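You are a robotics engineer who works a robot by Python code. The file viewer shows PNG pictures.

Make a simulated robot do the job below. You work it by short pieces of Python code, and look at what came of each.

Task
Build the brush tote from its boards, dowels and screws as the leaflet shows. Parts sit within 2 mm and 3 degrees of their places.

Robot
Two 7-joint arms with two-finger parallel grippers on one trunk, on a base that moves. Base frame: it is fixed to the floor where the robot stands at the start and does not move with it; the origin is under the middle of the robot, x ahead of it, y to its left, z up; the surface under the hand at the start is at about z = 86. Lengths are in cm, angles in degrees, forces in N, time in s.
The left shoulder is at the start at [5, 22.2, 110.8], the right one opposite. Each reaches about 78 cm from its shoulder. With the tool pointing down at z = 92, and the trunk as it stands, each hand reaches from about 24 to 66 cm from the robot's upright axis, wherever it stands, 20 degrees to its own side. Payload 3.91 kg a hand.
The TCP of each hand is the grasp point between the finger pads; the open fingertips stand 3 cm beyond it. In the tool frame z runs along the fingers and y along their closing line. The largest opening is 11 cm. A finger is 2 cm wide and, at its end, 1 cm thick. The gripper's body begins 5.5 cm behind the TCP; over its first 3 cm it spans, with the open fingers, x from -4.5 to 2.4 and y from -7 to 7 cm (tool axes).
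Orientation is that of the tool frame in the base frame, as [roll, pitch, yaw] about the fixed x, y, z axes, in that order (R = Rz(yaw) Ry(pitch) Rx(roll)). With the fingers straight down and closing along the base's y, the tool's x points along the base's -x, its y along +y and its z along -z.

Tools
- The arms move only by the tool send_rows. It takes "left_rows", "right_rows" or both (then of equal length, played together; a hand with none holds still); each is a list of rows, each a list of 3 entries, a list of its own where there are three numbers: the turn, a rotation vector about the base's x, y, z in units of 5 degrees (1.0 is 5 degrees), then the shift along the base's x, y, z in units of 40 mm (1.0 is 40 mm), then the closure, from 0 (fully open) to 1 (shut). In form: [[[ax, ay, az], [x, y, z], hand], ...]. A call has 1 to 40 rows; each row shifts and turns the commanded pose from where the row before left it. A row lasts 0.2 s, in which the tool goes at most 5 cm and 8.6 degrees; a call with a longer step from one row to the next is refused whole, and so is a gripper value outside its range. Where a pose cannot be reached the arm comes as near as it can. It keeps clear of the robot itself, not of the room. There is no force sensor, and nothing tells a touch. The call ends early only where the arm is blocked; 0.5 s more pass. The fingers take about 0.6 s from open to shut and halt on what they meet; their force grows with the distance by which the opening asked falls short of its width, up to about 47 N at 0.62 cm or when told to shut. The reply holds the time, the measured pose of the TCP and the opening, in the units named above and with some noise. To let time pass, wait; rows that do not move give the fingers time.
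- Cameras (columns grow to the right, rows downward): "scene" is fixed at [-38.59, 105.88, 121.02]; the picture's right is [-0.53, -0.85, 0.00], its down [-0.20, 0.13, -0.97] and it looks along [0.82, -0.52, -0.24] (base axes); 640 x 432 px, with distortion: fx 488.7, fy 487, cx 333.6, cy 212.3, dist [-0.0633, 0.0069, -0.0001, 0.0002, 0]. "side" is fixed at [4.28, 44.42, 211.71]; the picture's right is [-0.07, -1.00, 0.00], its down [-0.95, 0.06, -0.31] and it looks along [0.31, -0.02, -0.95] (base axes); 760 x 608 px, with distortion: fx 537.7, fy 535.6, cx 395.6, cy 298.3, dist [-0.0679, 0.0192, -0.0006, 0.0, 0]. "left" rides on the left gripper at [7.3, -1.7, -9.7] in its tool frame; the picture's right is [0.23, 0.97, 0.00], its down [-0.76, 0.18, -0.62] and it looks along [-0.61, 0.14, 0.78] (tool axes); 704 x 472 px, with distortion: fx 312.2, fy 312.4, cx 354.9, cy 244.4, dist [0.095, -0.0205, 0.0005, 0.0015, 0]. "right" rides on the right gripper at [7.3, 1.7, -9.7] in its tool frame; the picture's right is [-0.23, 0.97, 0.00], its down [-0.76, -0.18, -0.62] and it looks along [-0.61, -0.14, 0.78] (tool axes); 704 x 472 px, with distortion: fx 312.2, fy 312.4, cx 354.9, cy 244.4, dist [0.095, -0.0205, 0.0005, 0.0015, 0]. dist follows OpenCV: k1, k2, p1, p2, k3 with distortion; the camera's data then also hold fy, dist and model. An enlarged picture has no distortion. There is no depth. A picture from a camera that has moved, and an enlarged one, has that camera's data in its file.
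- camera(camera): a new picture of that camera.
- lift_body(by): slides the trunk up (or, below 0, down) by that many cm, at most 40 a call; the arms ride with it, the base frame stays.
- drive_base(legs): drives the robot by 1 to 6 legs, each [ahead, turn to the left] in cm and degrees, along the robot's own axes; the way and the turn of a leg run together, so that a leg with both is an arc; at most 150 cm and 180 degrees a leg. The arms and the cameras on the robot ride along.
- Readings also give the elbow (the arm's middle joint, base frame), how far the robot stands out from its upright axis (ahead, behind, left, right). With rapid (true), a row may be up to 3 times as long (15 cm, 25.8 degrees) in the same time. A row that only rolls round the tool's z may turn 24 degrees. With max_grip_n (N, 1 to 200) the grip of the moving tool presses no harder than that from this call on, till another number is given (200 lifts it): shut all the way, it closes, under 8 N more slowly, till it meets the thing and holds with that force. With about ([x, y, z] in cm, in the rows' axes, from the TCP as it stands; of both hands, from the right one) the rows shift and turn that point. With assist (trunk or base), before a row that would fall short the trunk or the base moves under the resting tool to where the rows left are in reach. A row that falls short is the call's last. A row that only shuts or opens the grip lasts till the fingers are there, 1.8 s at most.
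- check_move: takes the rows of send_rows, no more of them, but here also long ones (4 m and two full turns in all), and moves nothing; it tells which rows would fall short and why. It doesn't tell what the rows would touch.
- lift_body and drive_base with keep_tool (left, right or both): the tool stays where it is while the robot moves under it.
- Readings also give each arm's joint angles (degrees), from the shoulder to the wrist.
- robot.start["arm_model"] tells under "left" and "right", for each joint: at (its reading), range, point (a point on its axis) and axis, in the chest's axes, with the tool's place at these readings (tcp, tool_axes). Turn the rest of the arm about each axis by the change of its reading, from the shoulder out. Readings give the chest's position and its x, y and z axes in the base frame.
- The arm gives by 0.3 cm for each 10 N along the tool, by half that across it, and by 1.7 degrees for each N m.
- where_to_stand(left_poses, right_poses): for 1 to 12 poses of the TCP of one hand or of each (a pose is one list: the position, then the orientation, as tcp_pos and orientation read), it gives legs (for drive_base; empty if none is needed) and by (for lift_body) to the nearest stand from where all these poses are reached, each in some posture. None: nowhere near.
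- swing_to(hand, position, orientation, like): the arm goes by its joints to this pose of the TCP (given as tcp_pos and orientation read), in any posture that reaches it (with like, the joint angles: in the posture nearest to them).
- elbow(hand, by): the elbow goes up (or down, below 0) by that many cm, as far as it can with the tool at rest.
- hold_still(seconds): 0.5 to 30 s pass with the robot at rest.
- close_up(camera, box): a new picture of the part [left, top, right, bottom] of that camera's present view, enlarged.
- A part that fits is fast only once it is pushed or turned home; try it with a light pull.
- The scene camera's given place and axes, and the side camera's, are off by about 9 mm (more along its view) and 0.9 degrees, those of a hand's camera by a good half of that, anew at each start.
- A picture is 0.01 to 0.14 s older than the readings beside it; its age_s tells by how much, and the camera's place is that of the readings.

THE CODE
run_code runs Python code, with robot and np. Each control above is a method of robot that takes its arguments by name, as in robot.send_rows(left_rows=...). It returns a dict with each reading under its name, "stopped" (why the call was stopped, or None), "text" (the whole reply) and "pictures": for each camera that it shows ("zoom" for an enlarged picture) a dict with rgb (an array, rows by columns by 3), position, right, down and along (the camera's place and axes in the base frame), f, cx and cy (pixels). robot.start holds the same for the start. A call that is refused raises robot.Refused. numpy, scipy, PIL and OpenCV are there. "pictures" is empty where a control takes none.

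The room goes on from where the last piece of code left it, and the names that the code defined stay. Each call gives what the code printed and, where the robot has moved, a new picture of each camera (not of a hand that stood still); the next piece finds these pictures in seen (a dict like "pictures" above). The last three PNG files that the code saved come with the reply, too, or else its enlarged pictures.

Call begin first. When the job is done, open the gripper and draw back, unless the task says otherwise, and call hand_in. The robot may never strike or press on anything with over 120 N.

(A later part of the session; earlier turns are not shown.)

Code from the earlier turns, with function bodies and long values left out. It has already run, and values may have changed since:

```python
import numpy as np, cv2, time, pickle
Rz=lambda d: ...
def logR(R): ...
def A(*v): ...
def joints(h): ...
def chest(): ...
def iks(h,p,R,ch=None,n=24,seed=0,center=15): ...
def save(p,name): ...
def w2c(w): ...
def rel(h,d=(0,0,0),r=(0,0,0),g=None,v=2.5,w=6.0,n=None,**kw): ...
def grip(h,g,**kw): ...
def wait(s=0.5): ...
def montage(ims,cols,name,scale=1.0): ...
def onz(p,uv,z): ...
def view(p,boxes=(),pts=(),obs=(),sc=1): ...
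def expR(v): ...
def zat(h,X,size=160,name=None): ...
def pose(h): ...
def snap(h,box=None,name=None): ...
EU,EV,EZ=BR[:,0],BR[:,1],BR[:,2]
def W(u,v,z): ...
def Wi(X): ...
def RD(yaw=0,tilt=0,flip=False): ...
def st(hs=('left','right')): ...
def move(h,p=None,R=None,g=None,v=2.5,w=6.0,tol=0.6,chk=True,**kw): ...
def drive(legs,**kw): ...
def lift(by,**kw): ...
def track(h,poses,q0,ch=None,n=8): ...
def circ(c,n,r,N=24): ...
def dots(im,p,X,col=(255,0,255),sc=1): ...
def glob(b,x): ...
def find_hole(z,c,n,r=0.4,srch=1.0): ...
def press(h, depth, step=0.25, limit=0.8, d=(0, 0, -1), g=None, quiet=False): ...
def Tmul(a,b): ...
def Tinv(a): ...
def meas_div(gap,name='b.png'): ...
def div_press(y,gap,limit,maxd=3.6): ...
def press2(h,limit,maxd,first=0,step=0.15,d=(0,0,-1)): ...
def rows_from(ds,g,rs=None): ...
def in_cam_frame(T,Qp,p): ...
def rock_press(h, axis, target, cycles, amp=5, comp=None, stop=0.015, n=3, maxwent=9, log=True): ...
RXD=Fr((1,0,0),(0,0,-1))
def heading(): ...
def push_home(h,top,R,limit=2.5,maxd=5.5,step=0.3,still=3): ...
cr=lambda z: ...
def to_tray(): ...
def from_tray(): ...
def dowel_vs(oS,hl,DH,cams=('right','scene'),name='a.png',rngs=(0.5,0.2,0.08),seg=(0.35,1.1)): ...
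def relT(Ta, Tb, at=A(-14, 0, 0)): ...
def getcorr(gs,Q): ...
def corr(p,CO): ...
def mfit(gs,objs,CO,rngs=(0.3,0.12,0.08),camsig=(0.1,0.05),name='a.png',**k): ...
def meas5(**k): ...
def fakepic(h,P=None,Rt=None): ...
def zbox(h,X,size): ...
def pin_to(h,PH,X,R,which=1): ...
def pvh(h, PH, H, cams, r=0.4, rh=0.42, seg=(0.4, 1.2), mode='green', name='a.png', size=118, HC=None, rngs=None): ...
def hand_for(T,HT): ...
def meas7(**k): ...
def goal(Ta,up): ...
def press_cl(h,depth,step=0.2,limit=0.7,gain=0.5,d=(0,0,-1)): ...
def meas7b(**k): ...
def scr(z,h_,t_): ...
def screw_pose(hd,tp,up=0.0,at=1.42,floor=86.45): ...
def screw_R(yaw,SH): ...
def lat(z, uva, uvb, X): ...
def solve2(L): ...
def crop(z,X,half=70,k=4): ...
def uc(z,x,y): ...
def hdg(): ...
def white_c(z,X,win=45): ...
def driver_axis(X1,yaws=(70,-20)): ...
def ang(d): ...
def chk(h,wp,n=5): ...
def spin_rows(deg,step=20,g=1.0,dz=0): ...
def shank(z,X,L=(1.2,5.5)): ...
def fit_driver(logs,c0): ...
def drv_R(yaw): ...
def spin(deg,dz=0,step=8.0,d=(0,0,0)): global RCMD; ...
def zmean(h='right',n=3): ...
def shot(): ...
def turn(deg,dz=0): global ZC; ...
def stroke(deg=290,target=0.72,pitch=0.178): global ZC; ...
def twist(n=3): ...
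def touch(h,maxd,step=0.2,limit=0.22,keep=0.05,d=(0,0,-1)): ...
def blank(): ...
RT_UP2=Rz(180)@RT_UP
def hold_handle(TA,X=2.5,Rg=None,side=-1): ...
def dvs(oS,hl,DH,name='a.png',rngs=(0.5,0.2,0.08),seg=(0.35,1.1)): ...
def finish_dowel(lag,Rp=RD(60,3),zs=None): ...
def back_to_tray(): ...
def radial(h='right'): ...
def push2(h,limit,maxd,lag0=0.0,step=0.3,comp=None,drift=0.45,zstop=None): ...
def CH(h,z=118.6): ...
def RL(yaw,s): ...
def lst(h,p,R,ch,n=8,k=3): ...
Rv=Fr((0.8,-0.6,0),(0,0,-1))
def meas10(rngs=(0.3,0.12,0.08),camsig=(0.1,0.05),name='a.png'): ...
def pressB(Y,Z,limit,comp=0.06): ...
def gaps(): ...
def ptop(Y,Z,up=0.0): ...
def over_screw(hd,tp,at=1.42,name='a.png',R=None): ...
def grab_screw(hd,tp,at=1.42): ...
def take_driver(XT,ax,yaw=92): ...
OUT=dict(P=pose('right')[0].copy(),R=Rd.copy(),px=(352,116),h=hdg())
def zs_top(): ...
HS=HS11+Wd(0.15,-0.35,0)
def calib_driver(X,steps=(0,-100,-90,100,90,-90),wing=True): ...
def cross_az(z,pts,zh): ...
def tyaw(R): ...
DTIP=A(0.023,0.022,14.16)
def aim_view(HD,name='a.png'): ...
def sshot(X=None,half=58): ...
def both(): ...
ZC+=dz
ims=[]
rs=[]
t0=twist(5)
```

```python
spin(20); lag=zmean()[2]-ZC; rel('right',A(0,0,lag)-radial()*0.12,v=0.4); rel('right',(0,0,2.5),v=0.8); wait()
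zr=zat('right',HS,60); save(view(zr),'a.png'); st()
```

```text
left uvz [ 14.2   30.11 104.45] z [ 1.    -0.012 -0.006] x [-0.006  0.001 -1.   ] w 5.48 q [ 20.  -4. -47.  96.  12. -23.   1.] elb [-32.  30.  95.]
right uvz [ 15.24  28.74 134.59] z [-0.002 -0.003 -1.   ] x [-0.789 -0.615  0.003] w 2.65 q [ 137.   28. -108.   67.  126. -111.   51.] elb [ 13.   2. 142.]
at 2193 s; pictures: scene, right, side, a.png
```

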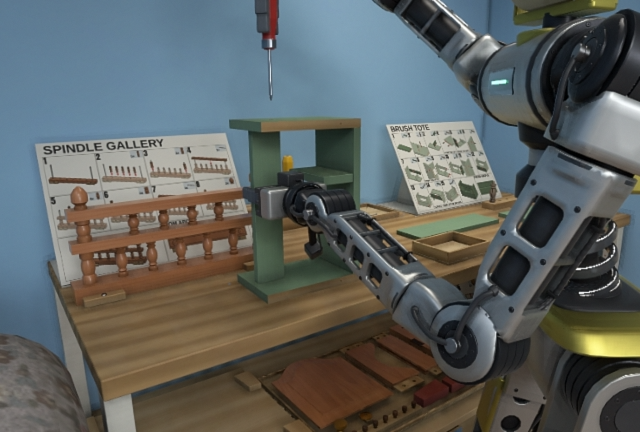

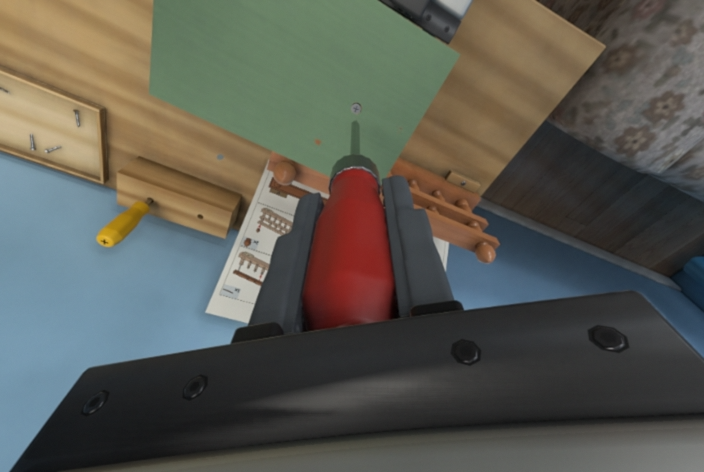

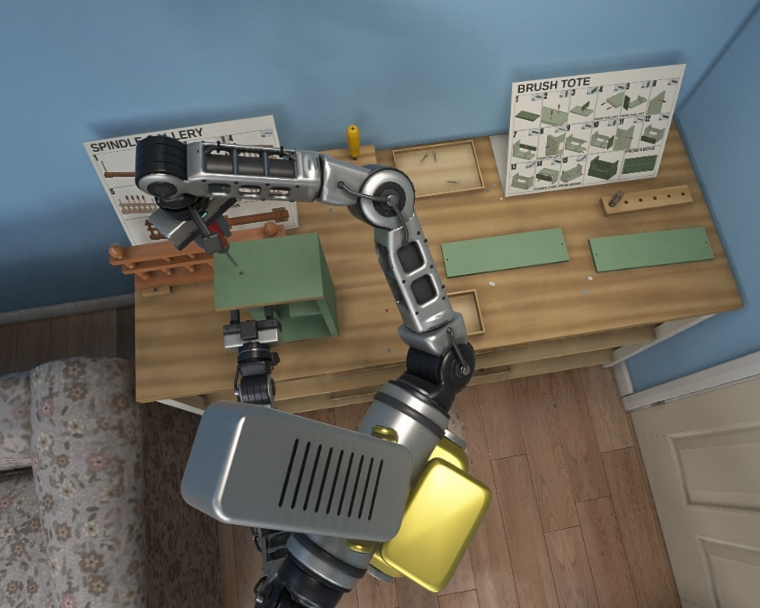

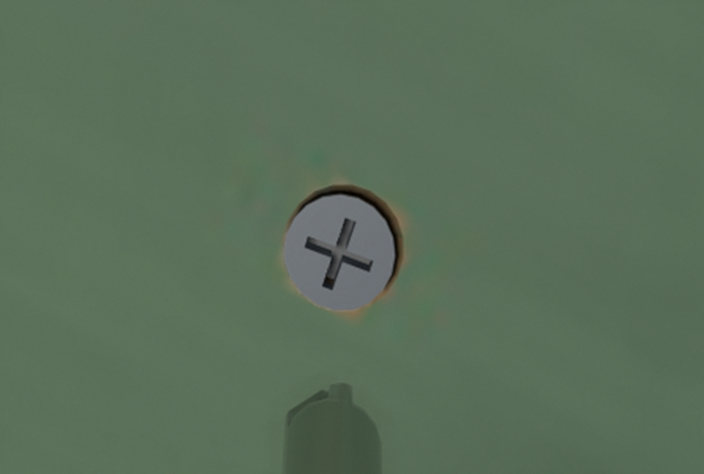

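```python
wp=[(W(18,11,134.5),RD(60,0)),(W(24,5,126),RD(60,5)),(W(28,-4,114),RD(60,10)),(W(28,-26,112),RD(50,5))]
print(track('right',wp,joints('right'))); assert chk('right',wp)
for p_,R_ in wp: move('right',p_,R_,v=3,w=6)
grip('left',w2c(7.6)); rel('left',-EU*11,v=1.5)
wp=[(W(0,40,108),RXD),(W(-3,46,112),Rz(10)@RXD)]
assert chk('left',wp)
for p_,R_ in wp: move('left',p_,R_,v=3,w=7)
drive([[0,80-hdg()]]); st()
```

```text
[(-1, [160, 55, -123, 93, 128, -115, 25]), (-1, [152, 78, -116, 104, 110, -115, 18]), (-1, [113, 106, -89, 112, 94, -105, -3]), (10, [79, 130, -73, 95, 100, -93, -34])]
right hand would fall short: row 12, 13, 14, 15, 16, 17, 18, 19, 20 (row 12: joint 1, 6 at its end (1 is at the shoulder); short by 2.1 cm and 1.0 degrees; another posture of the arm reaches the last pose; with assist the robot looks for a place from which the rows are in reach)
Traceback (most recent call last):
  File "code281", line 2, in <module>
    print(track('right',wp,joints('right'))); assert chk('right',wp)
                                                     ~~~^^^^^^^^^^^^
AssertionError
at 2193 s; pictures: scene, side
```

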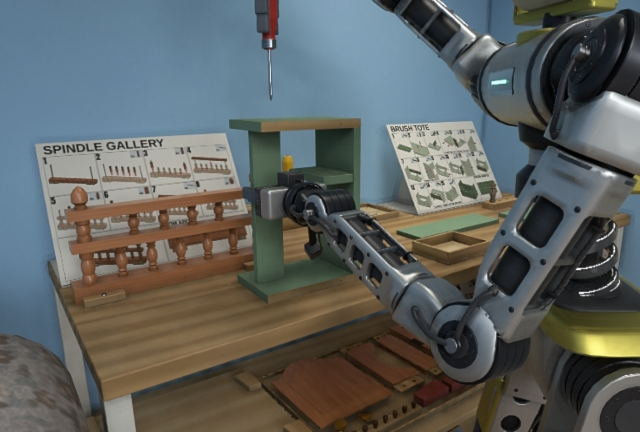

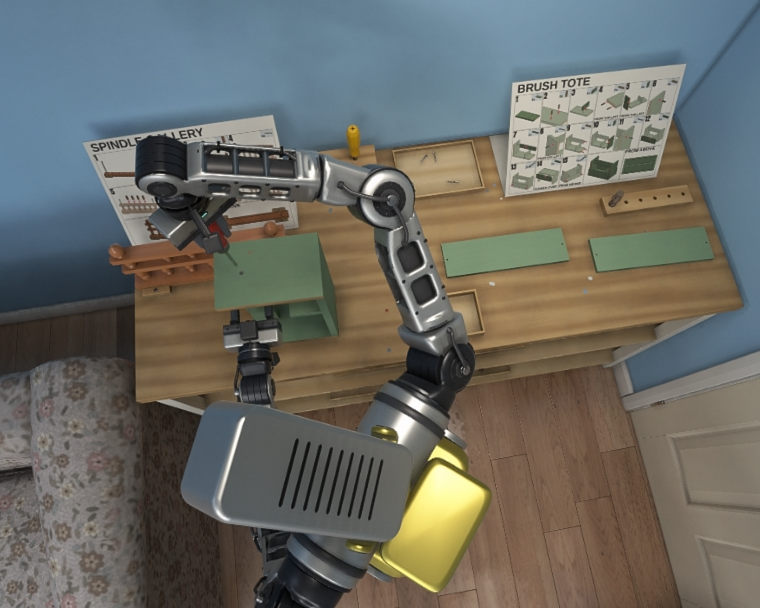

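```python
wp=[(W(22,20,135),RD(45,20)),(W(30,5,124),RD(35,25)),(W(31,-10,114),RD(25,15)),(W(28,-26,112),RD(45,5))]
print(track('right',wp,joints('right'))); assert chk('right',wp)
for p_,R_ in wp: move('right',p_,R_,v=3,w=6)
grip('left',w2c(7.6)); rel('left',-EU*11,v=1.5)
wp=[(W(0,40,108),RXD),(W(-3,46,112),Rz(10)@RXD)]
assert chk('left',wp)
for p_,R_ in wp: move('left',p_,R_,v=3,w=7)
drive([[0,80-hdg()]]); st()
```

```text
[(6, [144, 52, -105, 90, 109, -103, 42]), (10, [133, 88, -96, 110, 89, -104, 34]), (9, [103, 113, -79, 110, 87, -99, 21]), (17, [78, 130, -73, 95, 101, -93, -29])]
every row is in reach
every row is in reach
robot [-28.6   5.9 123. ] 79.9 None
left uvz [-26.31  53.46 111.93] z [0.767 0.642 0.   ] x [ 0.002 -0.002 -1.   ] w 7.57 q [ 17.  29. -28. 127.  27. -33.  11.] elb [-62.  26.  99.]
right uvz [ 36.35   6.52 111.89] z [ 0.024  0.088 -0.996] x [-0.249 -0.964 -0.091] w 2.65 q [ 87. 129. -75.  95.  96. -98. -29.] elb [ 15. -14. 124.]
at 2207 s; pictures: scene, right, left, side
```

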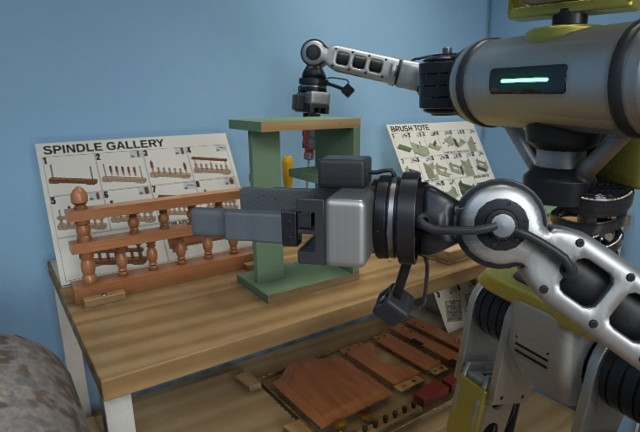

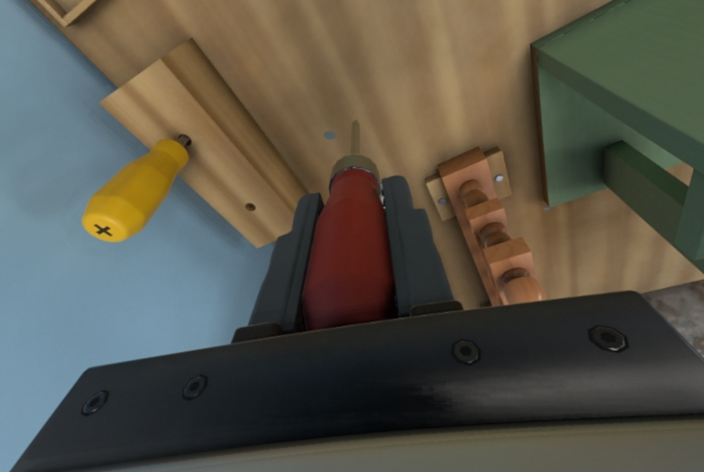

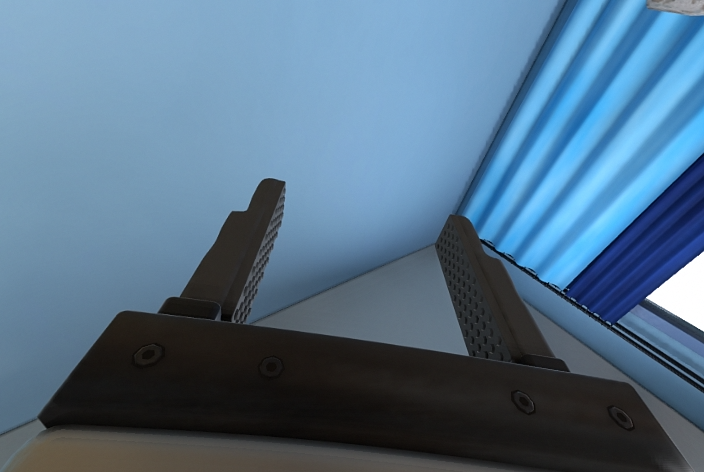

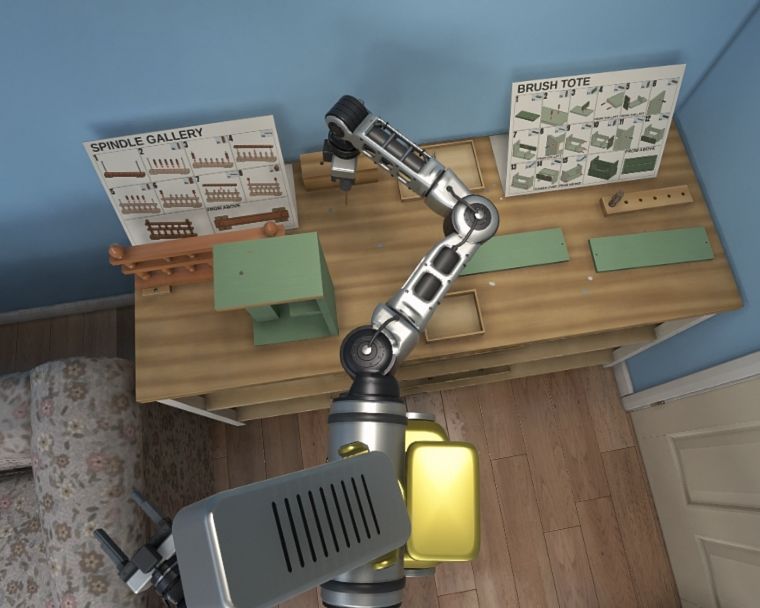

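```python
def to_block():
    move('right',W(44,11,110.5),RD(85,3),v=2.5,w=6); move('right',OUT['P'],OUT['R'],v=2,w=6); wait()
    P,R=pose('right'); tip=P+R@DTIP; zh=92.8; ax_=-R[:,2]; Hx=tip-ax_*(tip[2]-zh)/ax_[2]
    z=zat('right',Hx,90); hf=find_hole(z,Hx,EZ,0.42,0.8); im=view(z); dots(im,z,circ(Hx,EZ,0.28,24),(255,255,0))
    if hf: dots(im,z,circ(hf[0],EZ,hf[1],40),(255,0,255)); print('hole',Wi(hf[0]).round(2),hf[1:],'aim',Wi(Hx).round(2),'tip z',tip[2].round(2))
    save(im,'a.png'); return z,Hx
z,Hx=to_block(); print(Wi(Hx))
```

```text
hole [51.89 12.21 92.8 ] (np.float64(0.3547248780229164), 0.008963442990645804, 0.7291666666666666) aim [51.86 12.2  92.8 ] tip z 94.41
[51.861 12.202 92.8  ]
at 2211 s; pictures: scene, right, left, side, a.png
```

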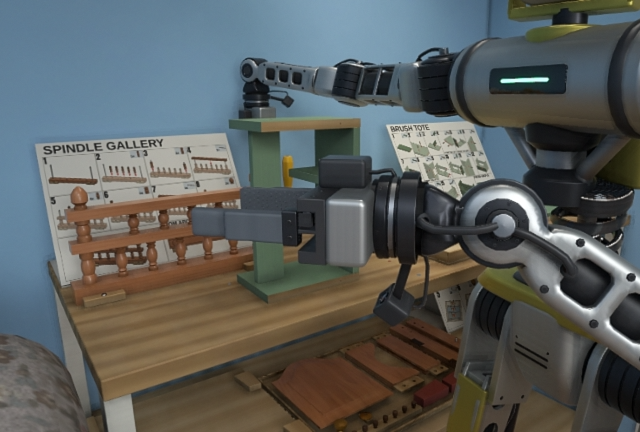

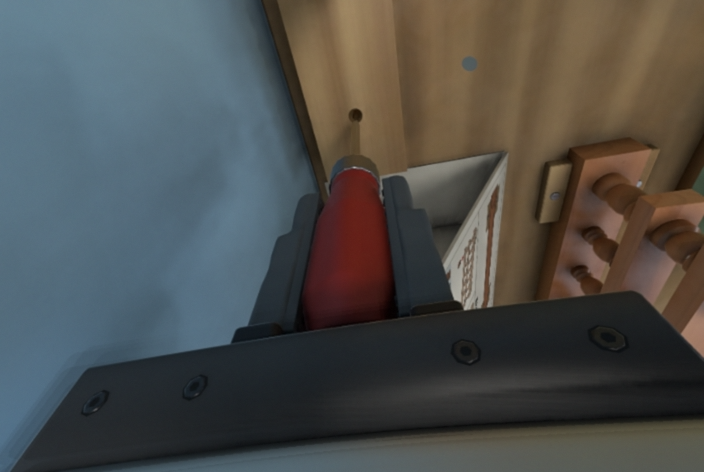

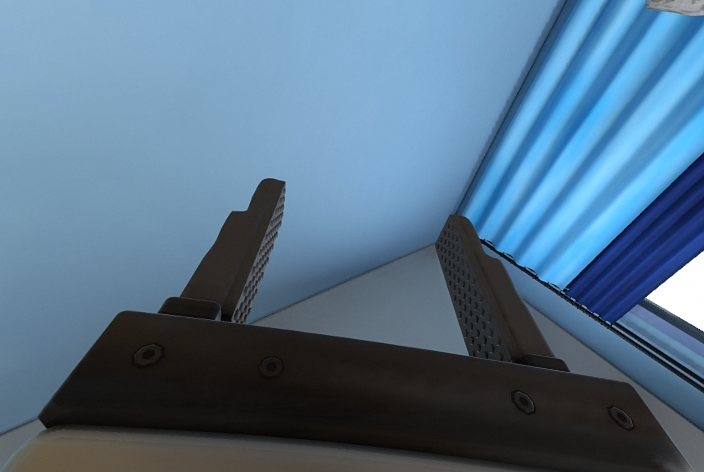

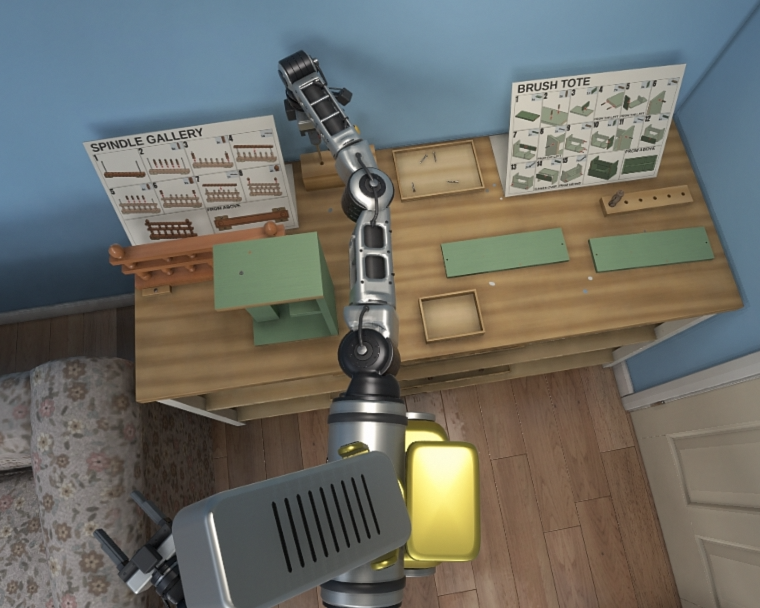

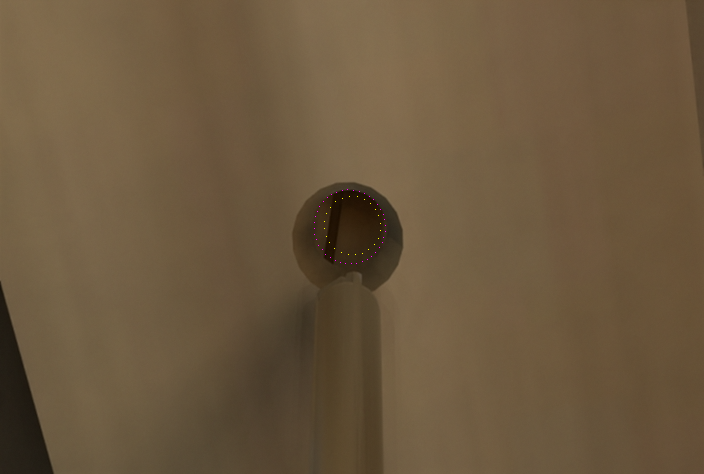

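```python
def put_driver(z,px):
    P,R=pose('right'); tip=P+R@DTIP; ax_=-R[:,2]; Hx=tip-ax_*(tip[2]-92.8)/ax_[2]; Hh=onz(z,[px],92.8)[0]
    rel('right',(Hh-Hx)*0.8-ax_*1.0,v=0.6); wait()
    d_,lag=press('right',2.0,step=0.4,limit=0.3,d=-ax_)
    if lag>0.3: print('stuck'); return False
    rel('right',-ax_*3.8,v=0.8); wait(); touch('right',2.5,step=0.25,limit=0.25,keep=0.0,d=-ax_); st('right')
    if pose('right')[0][2]>101.2: print('high'); return False
    grip('right',w2c(3.3)); grip('right',w2c(5.0)); wait(); rel('right',(0,0,9.8),v=2); wait(); return True
print(put_driver(z,(348,238))); blank()
```

```text
press (sent,lag): [(0.4, -0.11), (0.8, 0.01), (1.2, 0.01), (1.6, 0.03), (2.0, 0.07)] side [-0.21 -0.04 -0.01]
touch: sent 1.50 lag 0.43
right uvz [ 51.43  12.39 100.7 ] z [ 0.038 -0.012 -0.999] x [ 0.032 -0.999  0.013] w 2.65 q [ 67.  91. -79.  35.  99. -82. -69.] elb [ 24.   3. 123.]
True
at 2225 s; pictures: scene, right, side, c.png
```

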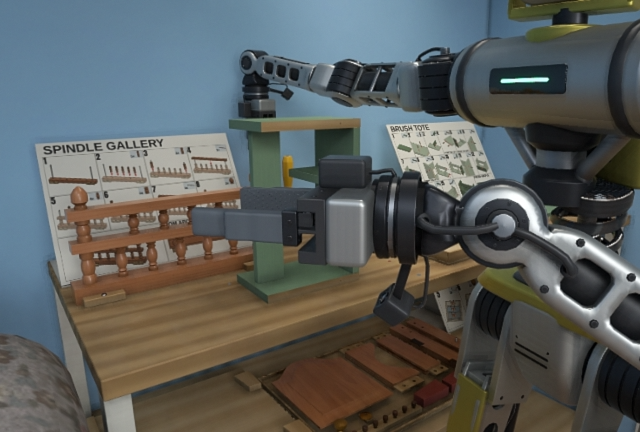

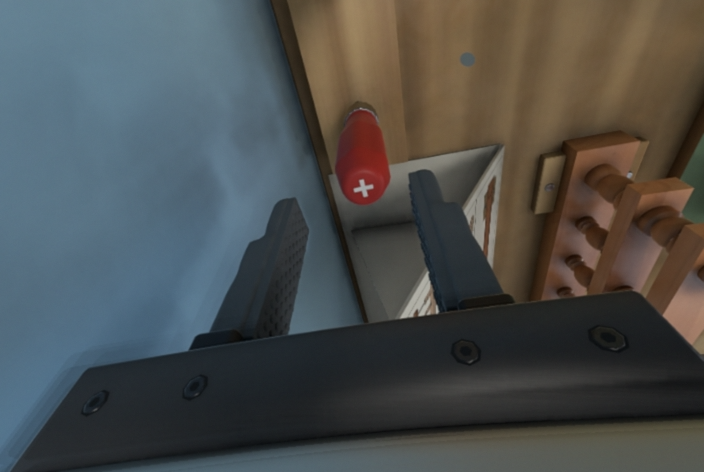

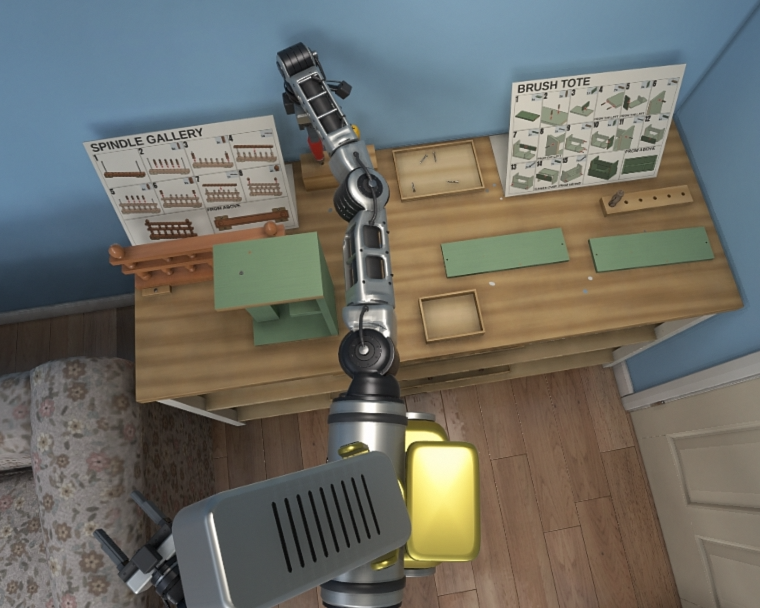

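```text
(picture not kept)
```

```python
move('right',W(44,9,112),RD(80,5),v=3,w=6); move('right',W(36,4,112),RD(70,10),v=3,w=6)
TD=(W(15.0,14.75,101.45),RT_UP2.copy())
RQ=np.column_stack([EV,-EZ,-EU])
PgD=glob(TD,A(-1.0,-2.5,0)); RgD=RD(0,105); HT=Tmul(Tinv((PgD,RgD)),TD)
def lay_path(TD,TQ):
    Ts=[(TD[0]+EZ*2.5,TD[1])]; c=W(9.5,19,TD[0][2]+2.8)
    for a in (0,30,60,90): R=Rz(a)@TD[1]; Ts.append((c-R@A(0,0,9.2),R))
    R90=Ts[-1][1]; o=Ts[-1][0]; r=logR(TQ[1]@R90.T)
    for t in (1/3,2/3,1): Ts.append((o+(TQ[0]+EZ*9-o)*A(t,t,t*t*t),expR(r*t)@R90))
    Ts.append((TQ[0]+EZ*1.0,TQ[1])); return Ts
TQ=(W(20.7,17,92.55),RQ); LP=lay_path(TD,TQ); hp=[hand_for(T,HT) for T in LP]
print([Wi(p_).round(0).tolist() for p_,R_ in hp])
for hh,zc in ((45,118),(25,118),(10,118)):
    ch=CH(hh,zc); o=iks('right',PgD,RgD,ch=ch,n=10); print('h',hh)
    for m,q,e in o[:3]:
        t=track('right',hp,q,ch=ch,n=4); print('  ',int(m),q.round(0).astype(int).tolist(),Wi(e).round(0),[a for a,b in t],t[4][1],t[-1][1])
```

```text
[[13.0, 15.0, 103.0], [7.0, 10.0, 103.0], [12.0, 10.0, 103.0], [16.0, 12.0, 103.0], [19.0, 17.0, 103.0], [19.0, 16.0, 105.0], [20.0, 16.0, 105.0], [21.0, 16.0, 104.0], [21.0, 16.0, 96.0]]
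h 45
   19 [-14, 9, -34, 124, 78, 76, -104] [-11. -13.  89.] [16, 8, -1, -1, 12, 18, 3, -1, 1] [-14, 79, -21, 116, 45, 42, 17] [-37, 146, 4, 115, -44, 23, 155]
   19 [-15, 8, -33, 124, -103, -75, 76] [-11. -13.  89.] [16, 8, -1, -1, -1, -1, -1, -1, -1] [21, 85, -61, 116, -125, -48, 172] [-39, 147, -13, 122, -98, -15, 172]
h 25
   30 [3, 7, -52, 112, 86, 76, -105] [-11. -13.  88.] [28, 17, 8, 9, 23, 33, 0, 1, 8] [51, 56, -78, 102, 34, 36, 31] [116, 28, -135, 95, -61, 44, 164]
   27 [0, 4, -49, 112, -97, -71, 75] [-13. -12.  88.] [27, 17, 8, 9, -1, -1, -1, -1, -1] [102, 41, -147, 102, -99, -67, 172] [149, -8, -147, 123, -98, -26, 172]
h 10
   24 [14, 2, -65, 102, 93, 75, -103] [-12. -13.  89.] [23, 24, 17, 18, 35, 28, 7, 5, 12] [70, 34, -99, 87, 40, 42, 33] [111, 5, -131, 77, -48, 47, 150]
   22 [9, -1, -60, 102, -92, -69, 77] [-15. -12.  89.] [22, 24, 17, 19, 35, 38, 15, 10, 10] [27, 14, -29, 87, -58, 50, 97] [83, 15, -86, 77, -92, 76, 161]
at 2227 s; pictures: scene, right, side
```

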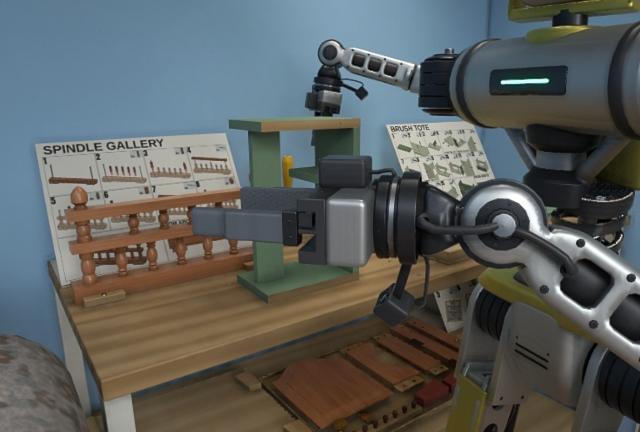

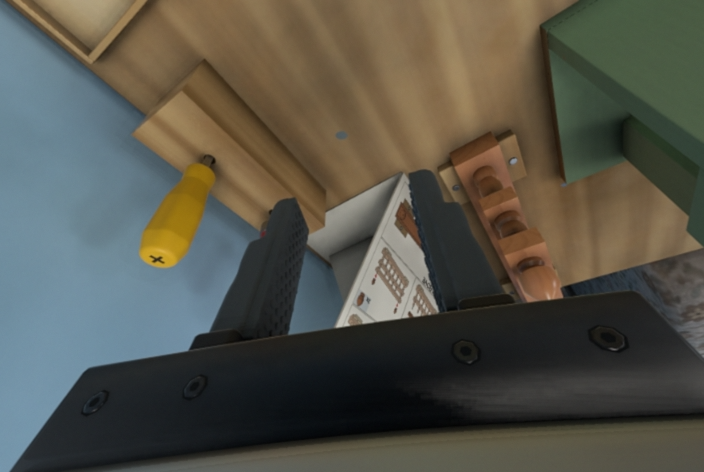

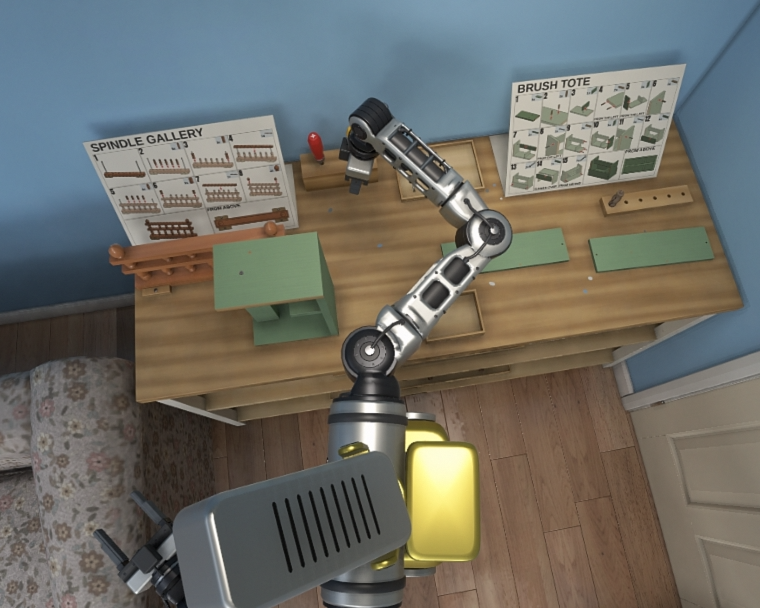

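```python
drive([[0,55-hdg()]]); lift(118-chest()[0][2]); st()
Pl=W(-5,53,108)
if chk('left',[(Pl,Rv)]): move('left',Pl,Rv,v=3,w=7)
drive([[0,10-hdg()]],keep_tool='left'); st()
```

```text
robot [-28.6   6.  122.9] 54.699999999999996 None
chest [-28.5   6.  118.1] None
left uvz [ -6.54  48.02 107.14] z [ 0.965  0.261 -0.001] x [-0.001 -0.001 -1.   ] w 7.57 q [ 17.  29. -28. 127.  27. -32.  11.] elb [-50.  38.  93.]
right uvz [ 29.11 -23.18 107.14] z [ 0.123  0.124 -0.985] x [-0.702 -0.69  -0.175] w 4.99 q [ 91. 135. -75.  97.  96. -97. -27.] elb [ -0. -32. 118.]
every row is in reach
robot [-28.5   6.  118. ] 10.200000000000001 None
left uvz [ -5.11  53.07 107.96] z [ 0.797 -0.604  0.002] x [ 0.004  0.002 -1.   ] w 7.57 q [-48.  48.  56. 107. 151. -66. -81.] elb [-45.  49. 105.]
right uvz [ -7.93 -55.24 107.29] z [ 0.177  0.007 -0.984] x [-0.984 -0.003 -0.177] w 4.99 q [ 91. 135. -75.  97.  96. -97. -27.] elb [-35. -41. 118.]
at 2240 s; pictures: scene, right, left, side
```

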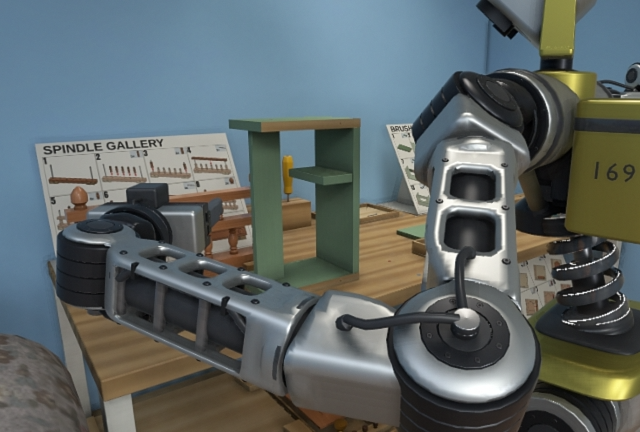

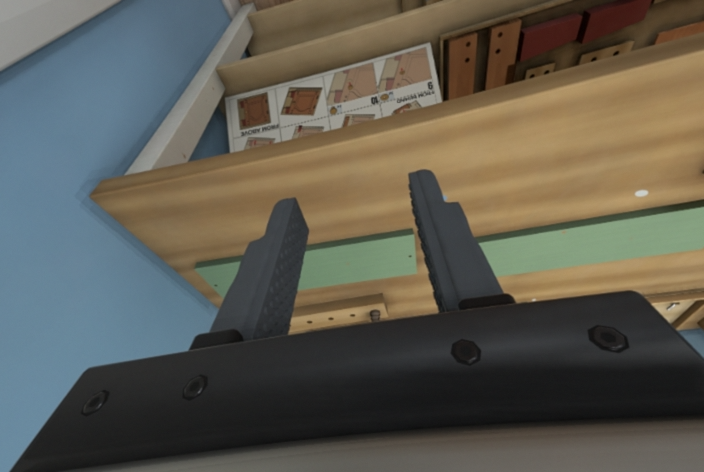

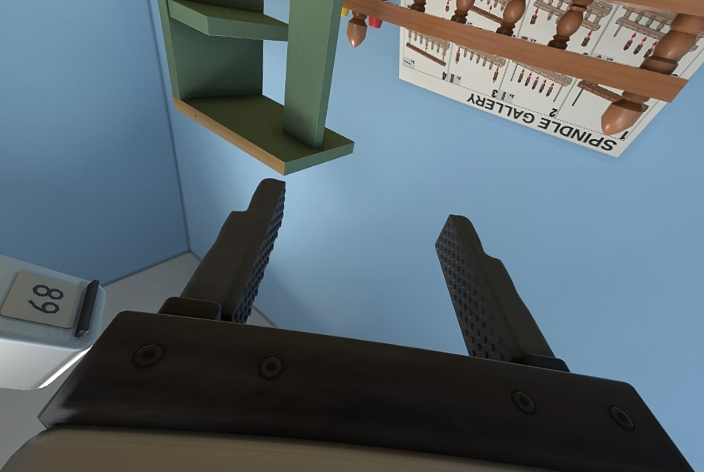

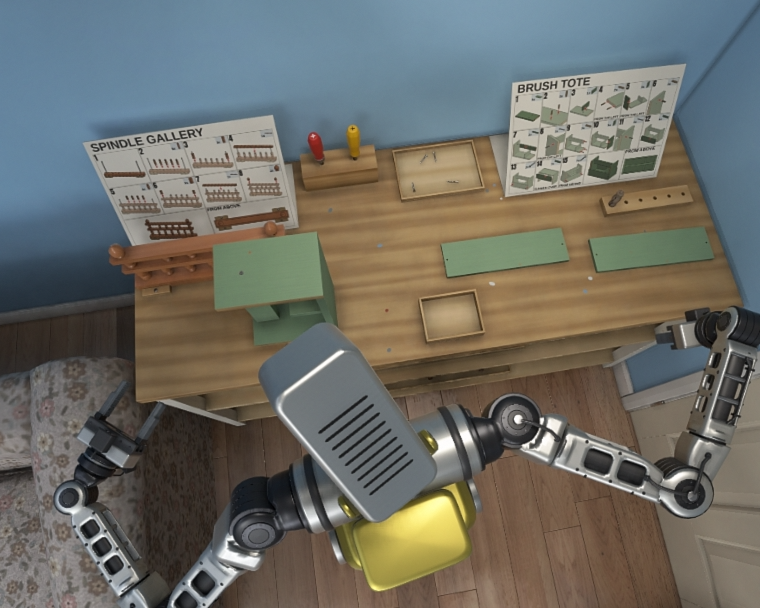

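```python
wp=[(W(10,-52,108),RD(0,35)),(W(22,-52,108),RD(0,55))]
print(track('right',wp,joints('right')))
if chk('right',wp):
    for p_,R_ in wp: move('right',p_,R_,g=0.0,v=3.5,w=8)
wait(); p=snap('right'); save(np.rot90(view(p),2),'a.png')
Cw=glob(TD,A(13,0,9)); save(view(zat('left',Cw,230)),'b.png')
```

```text
[(14, [94, 120, -81, 97, 97, -68, -14]), (28, [99, 108, -94, 87, 101, -41, -17])]
every row is in reach
at 2244 s; pictures: scene, right, left, side, a.png, b.png
```

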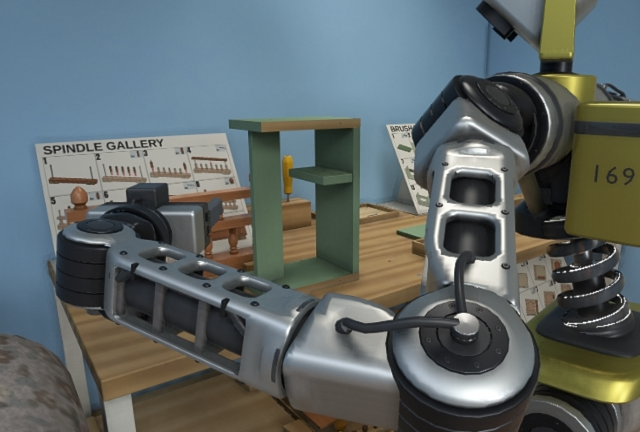

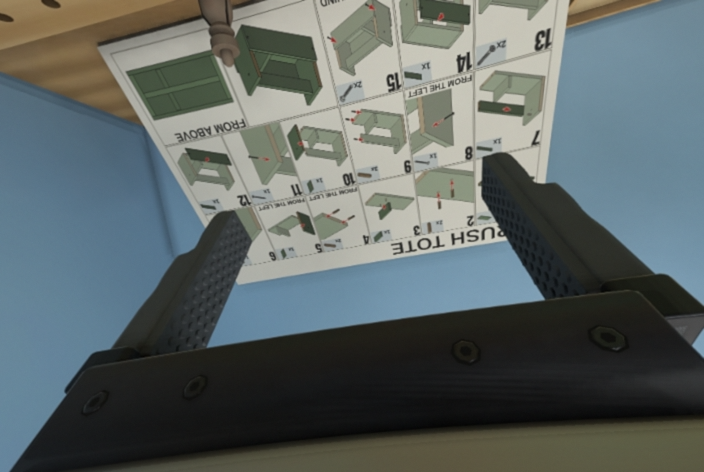

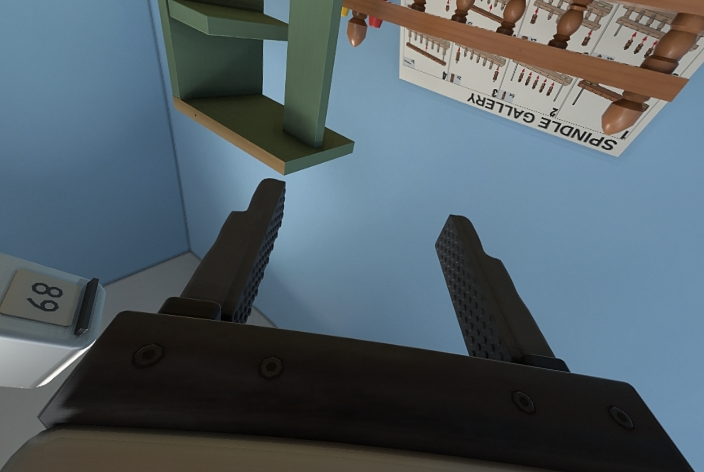

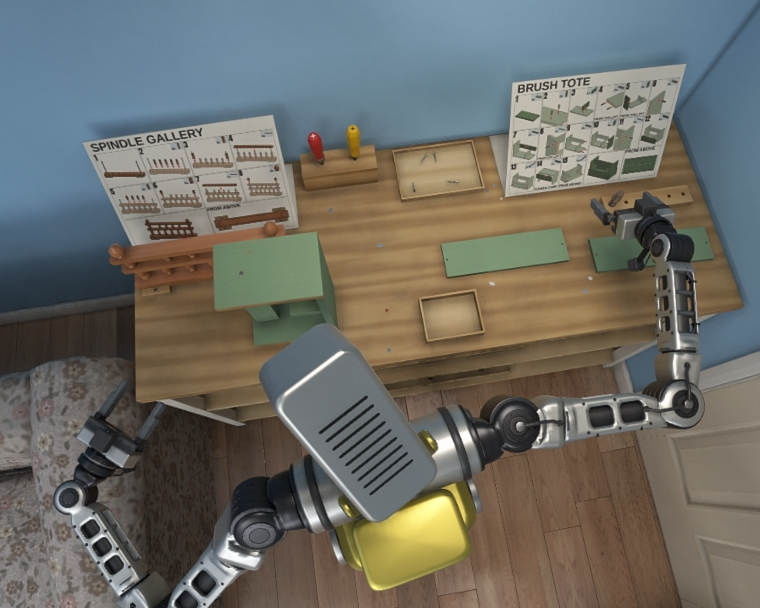

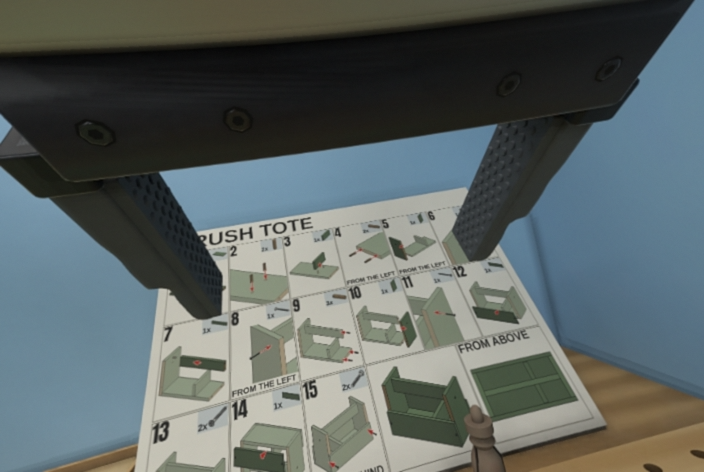

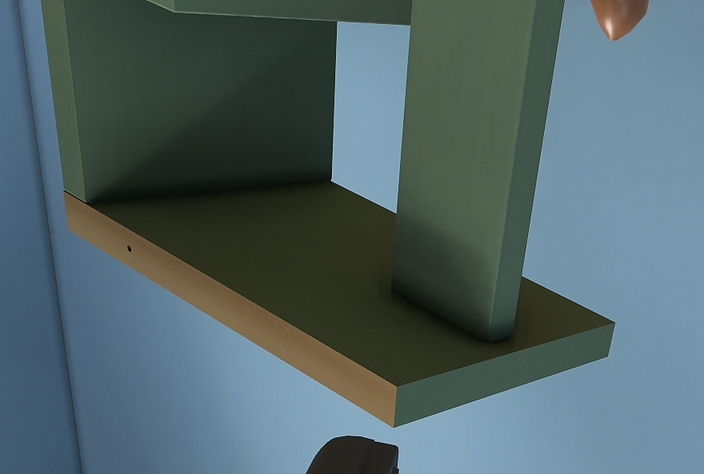

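```python
i1=np.rot90(view(snap('right',box=[160,135,270,210])),2)
move('right',W(23,-50,107),RD(0,40),v=2,w=6); wait(); p=snap('right')
i2=np.rot90(view(snap('right',box=[100,70,350,238])),2); i3=np.rot90(view(snap('right',box=[320,20,570,188])),2)
montage([np.ascontiguousarray(x) for x in (i1,i3,i2)],2,'a.png')
```

```text
at 2245 s; pictures: scene, right, side, a.png
```

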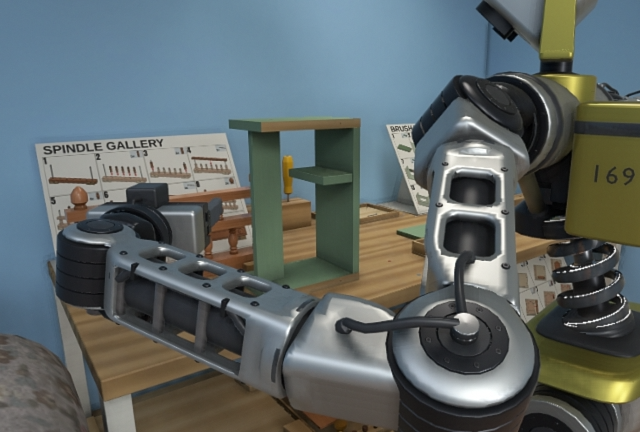

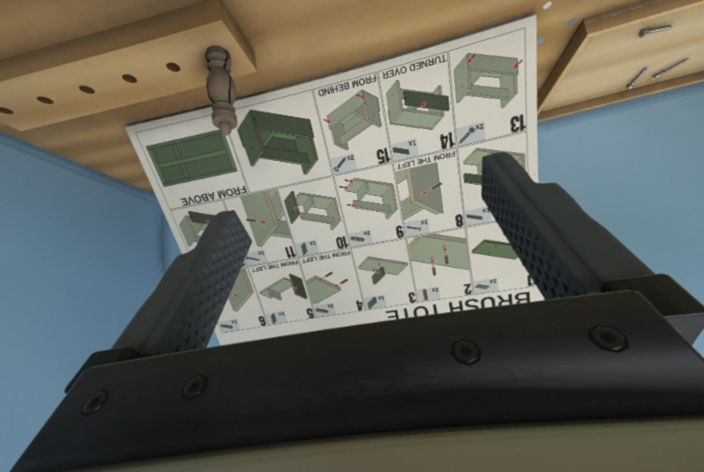

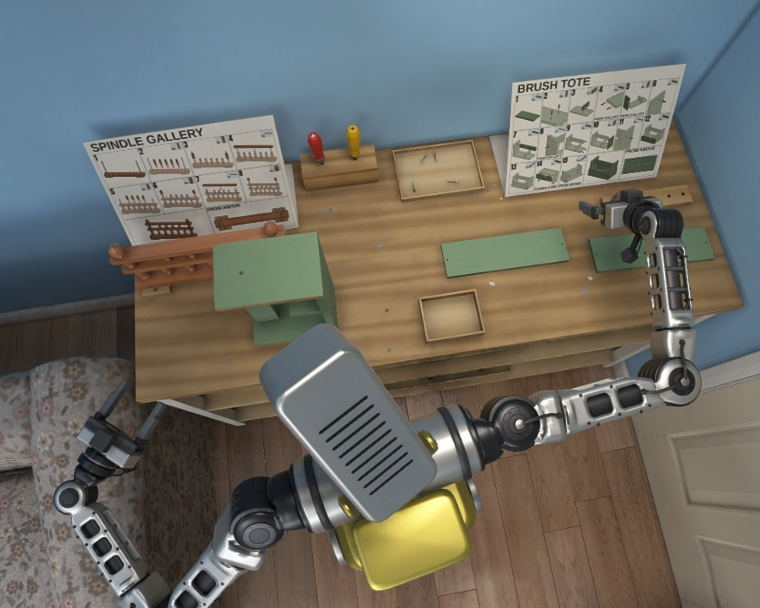

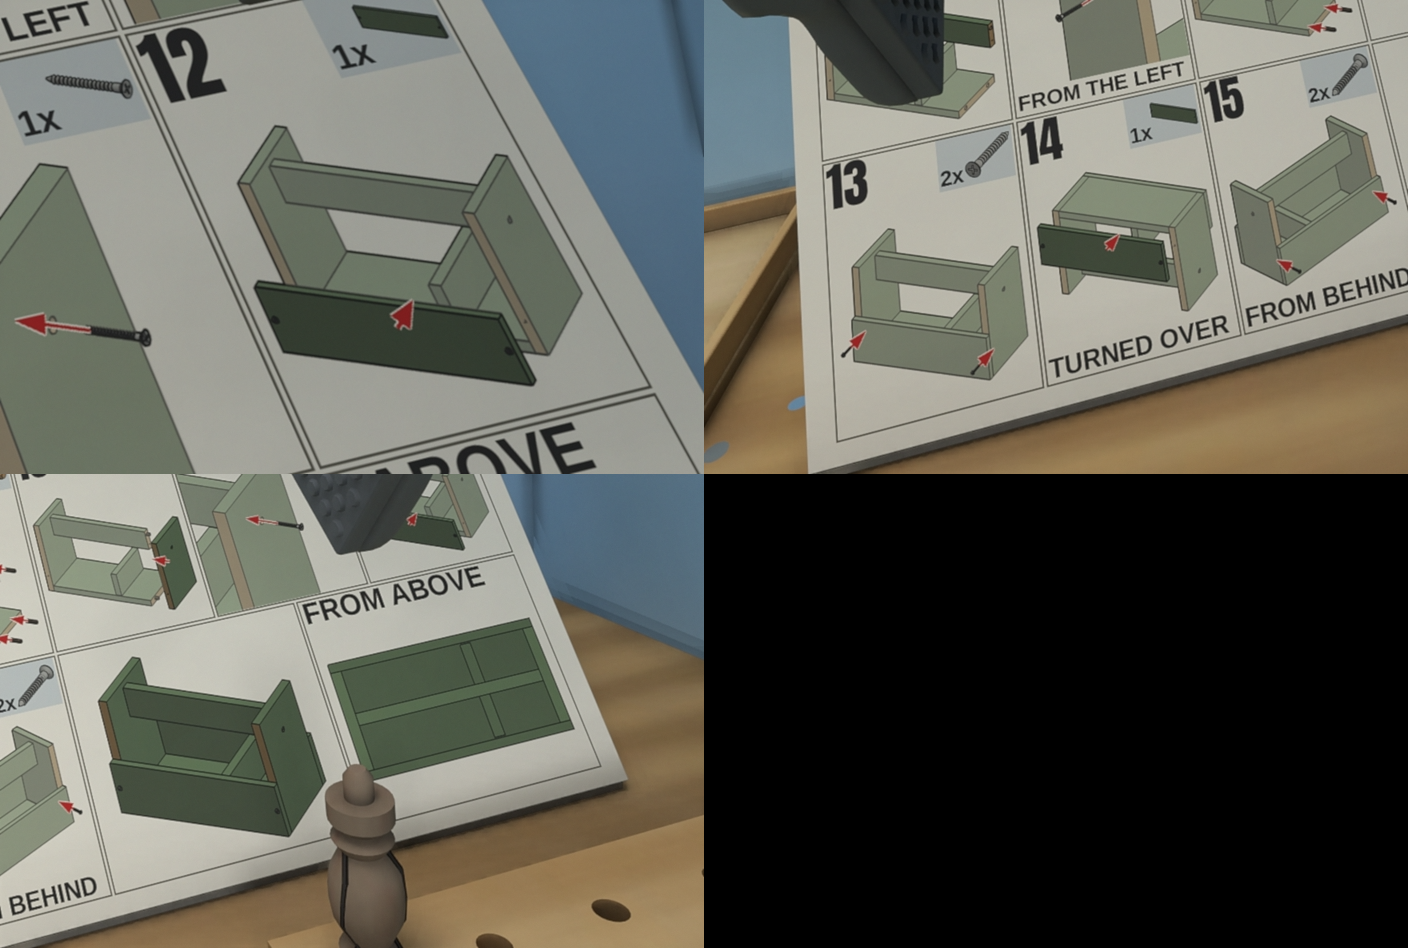

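```python
move('right',W(14,-30,112),RD(10,50),v=4,w=8); st('right')
Ppre=PgD-RgD[:,2]*7.8
print(Wi(Ppre),lst('right',Ppre,RgD,chest(),n=10,k=4))
P1=W(8,-8,108); R1=RD(0,95)
print(lst('right',P1,R1,chest(),n=10,k=4))
wp=[(P1,R1),(W(3,8,102),RD(0,102)),(Ppre,RgD),(PgD,RgD)]
print(track('right',wp,joints('right'))); chk('right',wp,n=8)
```

```text
right uvz [ 14.02 -29.93 111.97] z [ 0.754  0.134 -0.644] x [-0.633 -0.117 -0.765] w 10.99 q [108. 115. -88. 134.  80. -62.  21.] elb [-25. -44. 115.]
[ 4.966 14.75  98.431] [(24, [4, 2, -71, 104, -99, -79, 78], [-17, -13, 89]), (23, [1, 0, -69, 104, 79, 76, -101], [-19, -13, 88])]
[]
[(-1, [60, 55, -110, 144, -53, -115, 88]), (-1, [8, 14, -78, 124, -91, -88, 68]), (22, [4, 2, -72, 104, -98, -80, 78]), (24, [12, 1, -63, 102, -90, -73, 77])]
right hand would fall short: row 2, 3, 4, 5, 6, 7, 8, 9, 10, 11, 12, 13, 14, 15, 16, 17, 18, 19, 20, 21, 22, 24 (row 2: joint 4 at its end (1 is at the shoulder); short by 2.0 cm and 4.0 degrees; another posture of the arm reaches the last pose; with assist the robot looks for a place from which the
at 2247 s; pictures: scene, right, left, side
```

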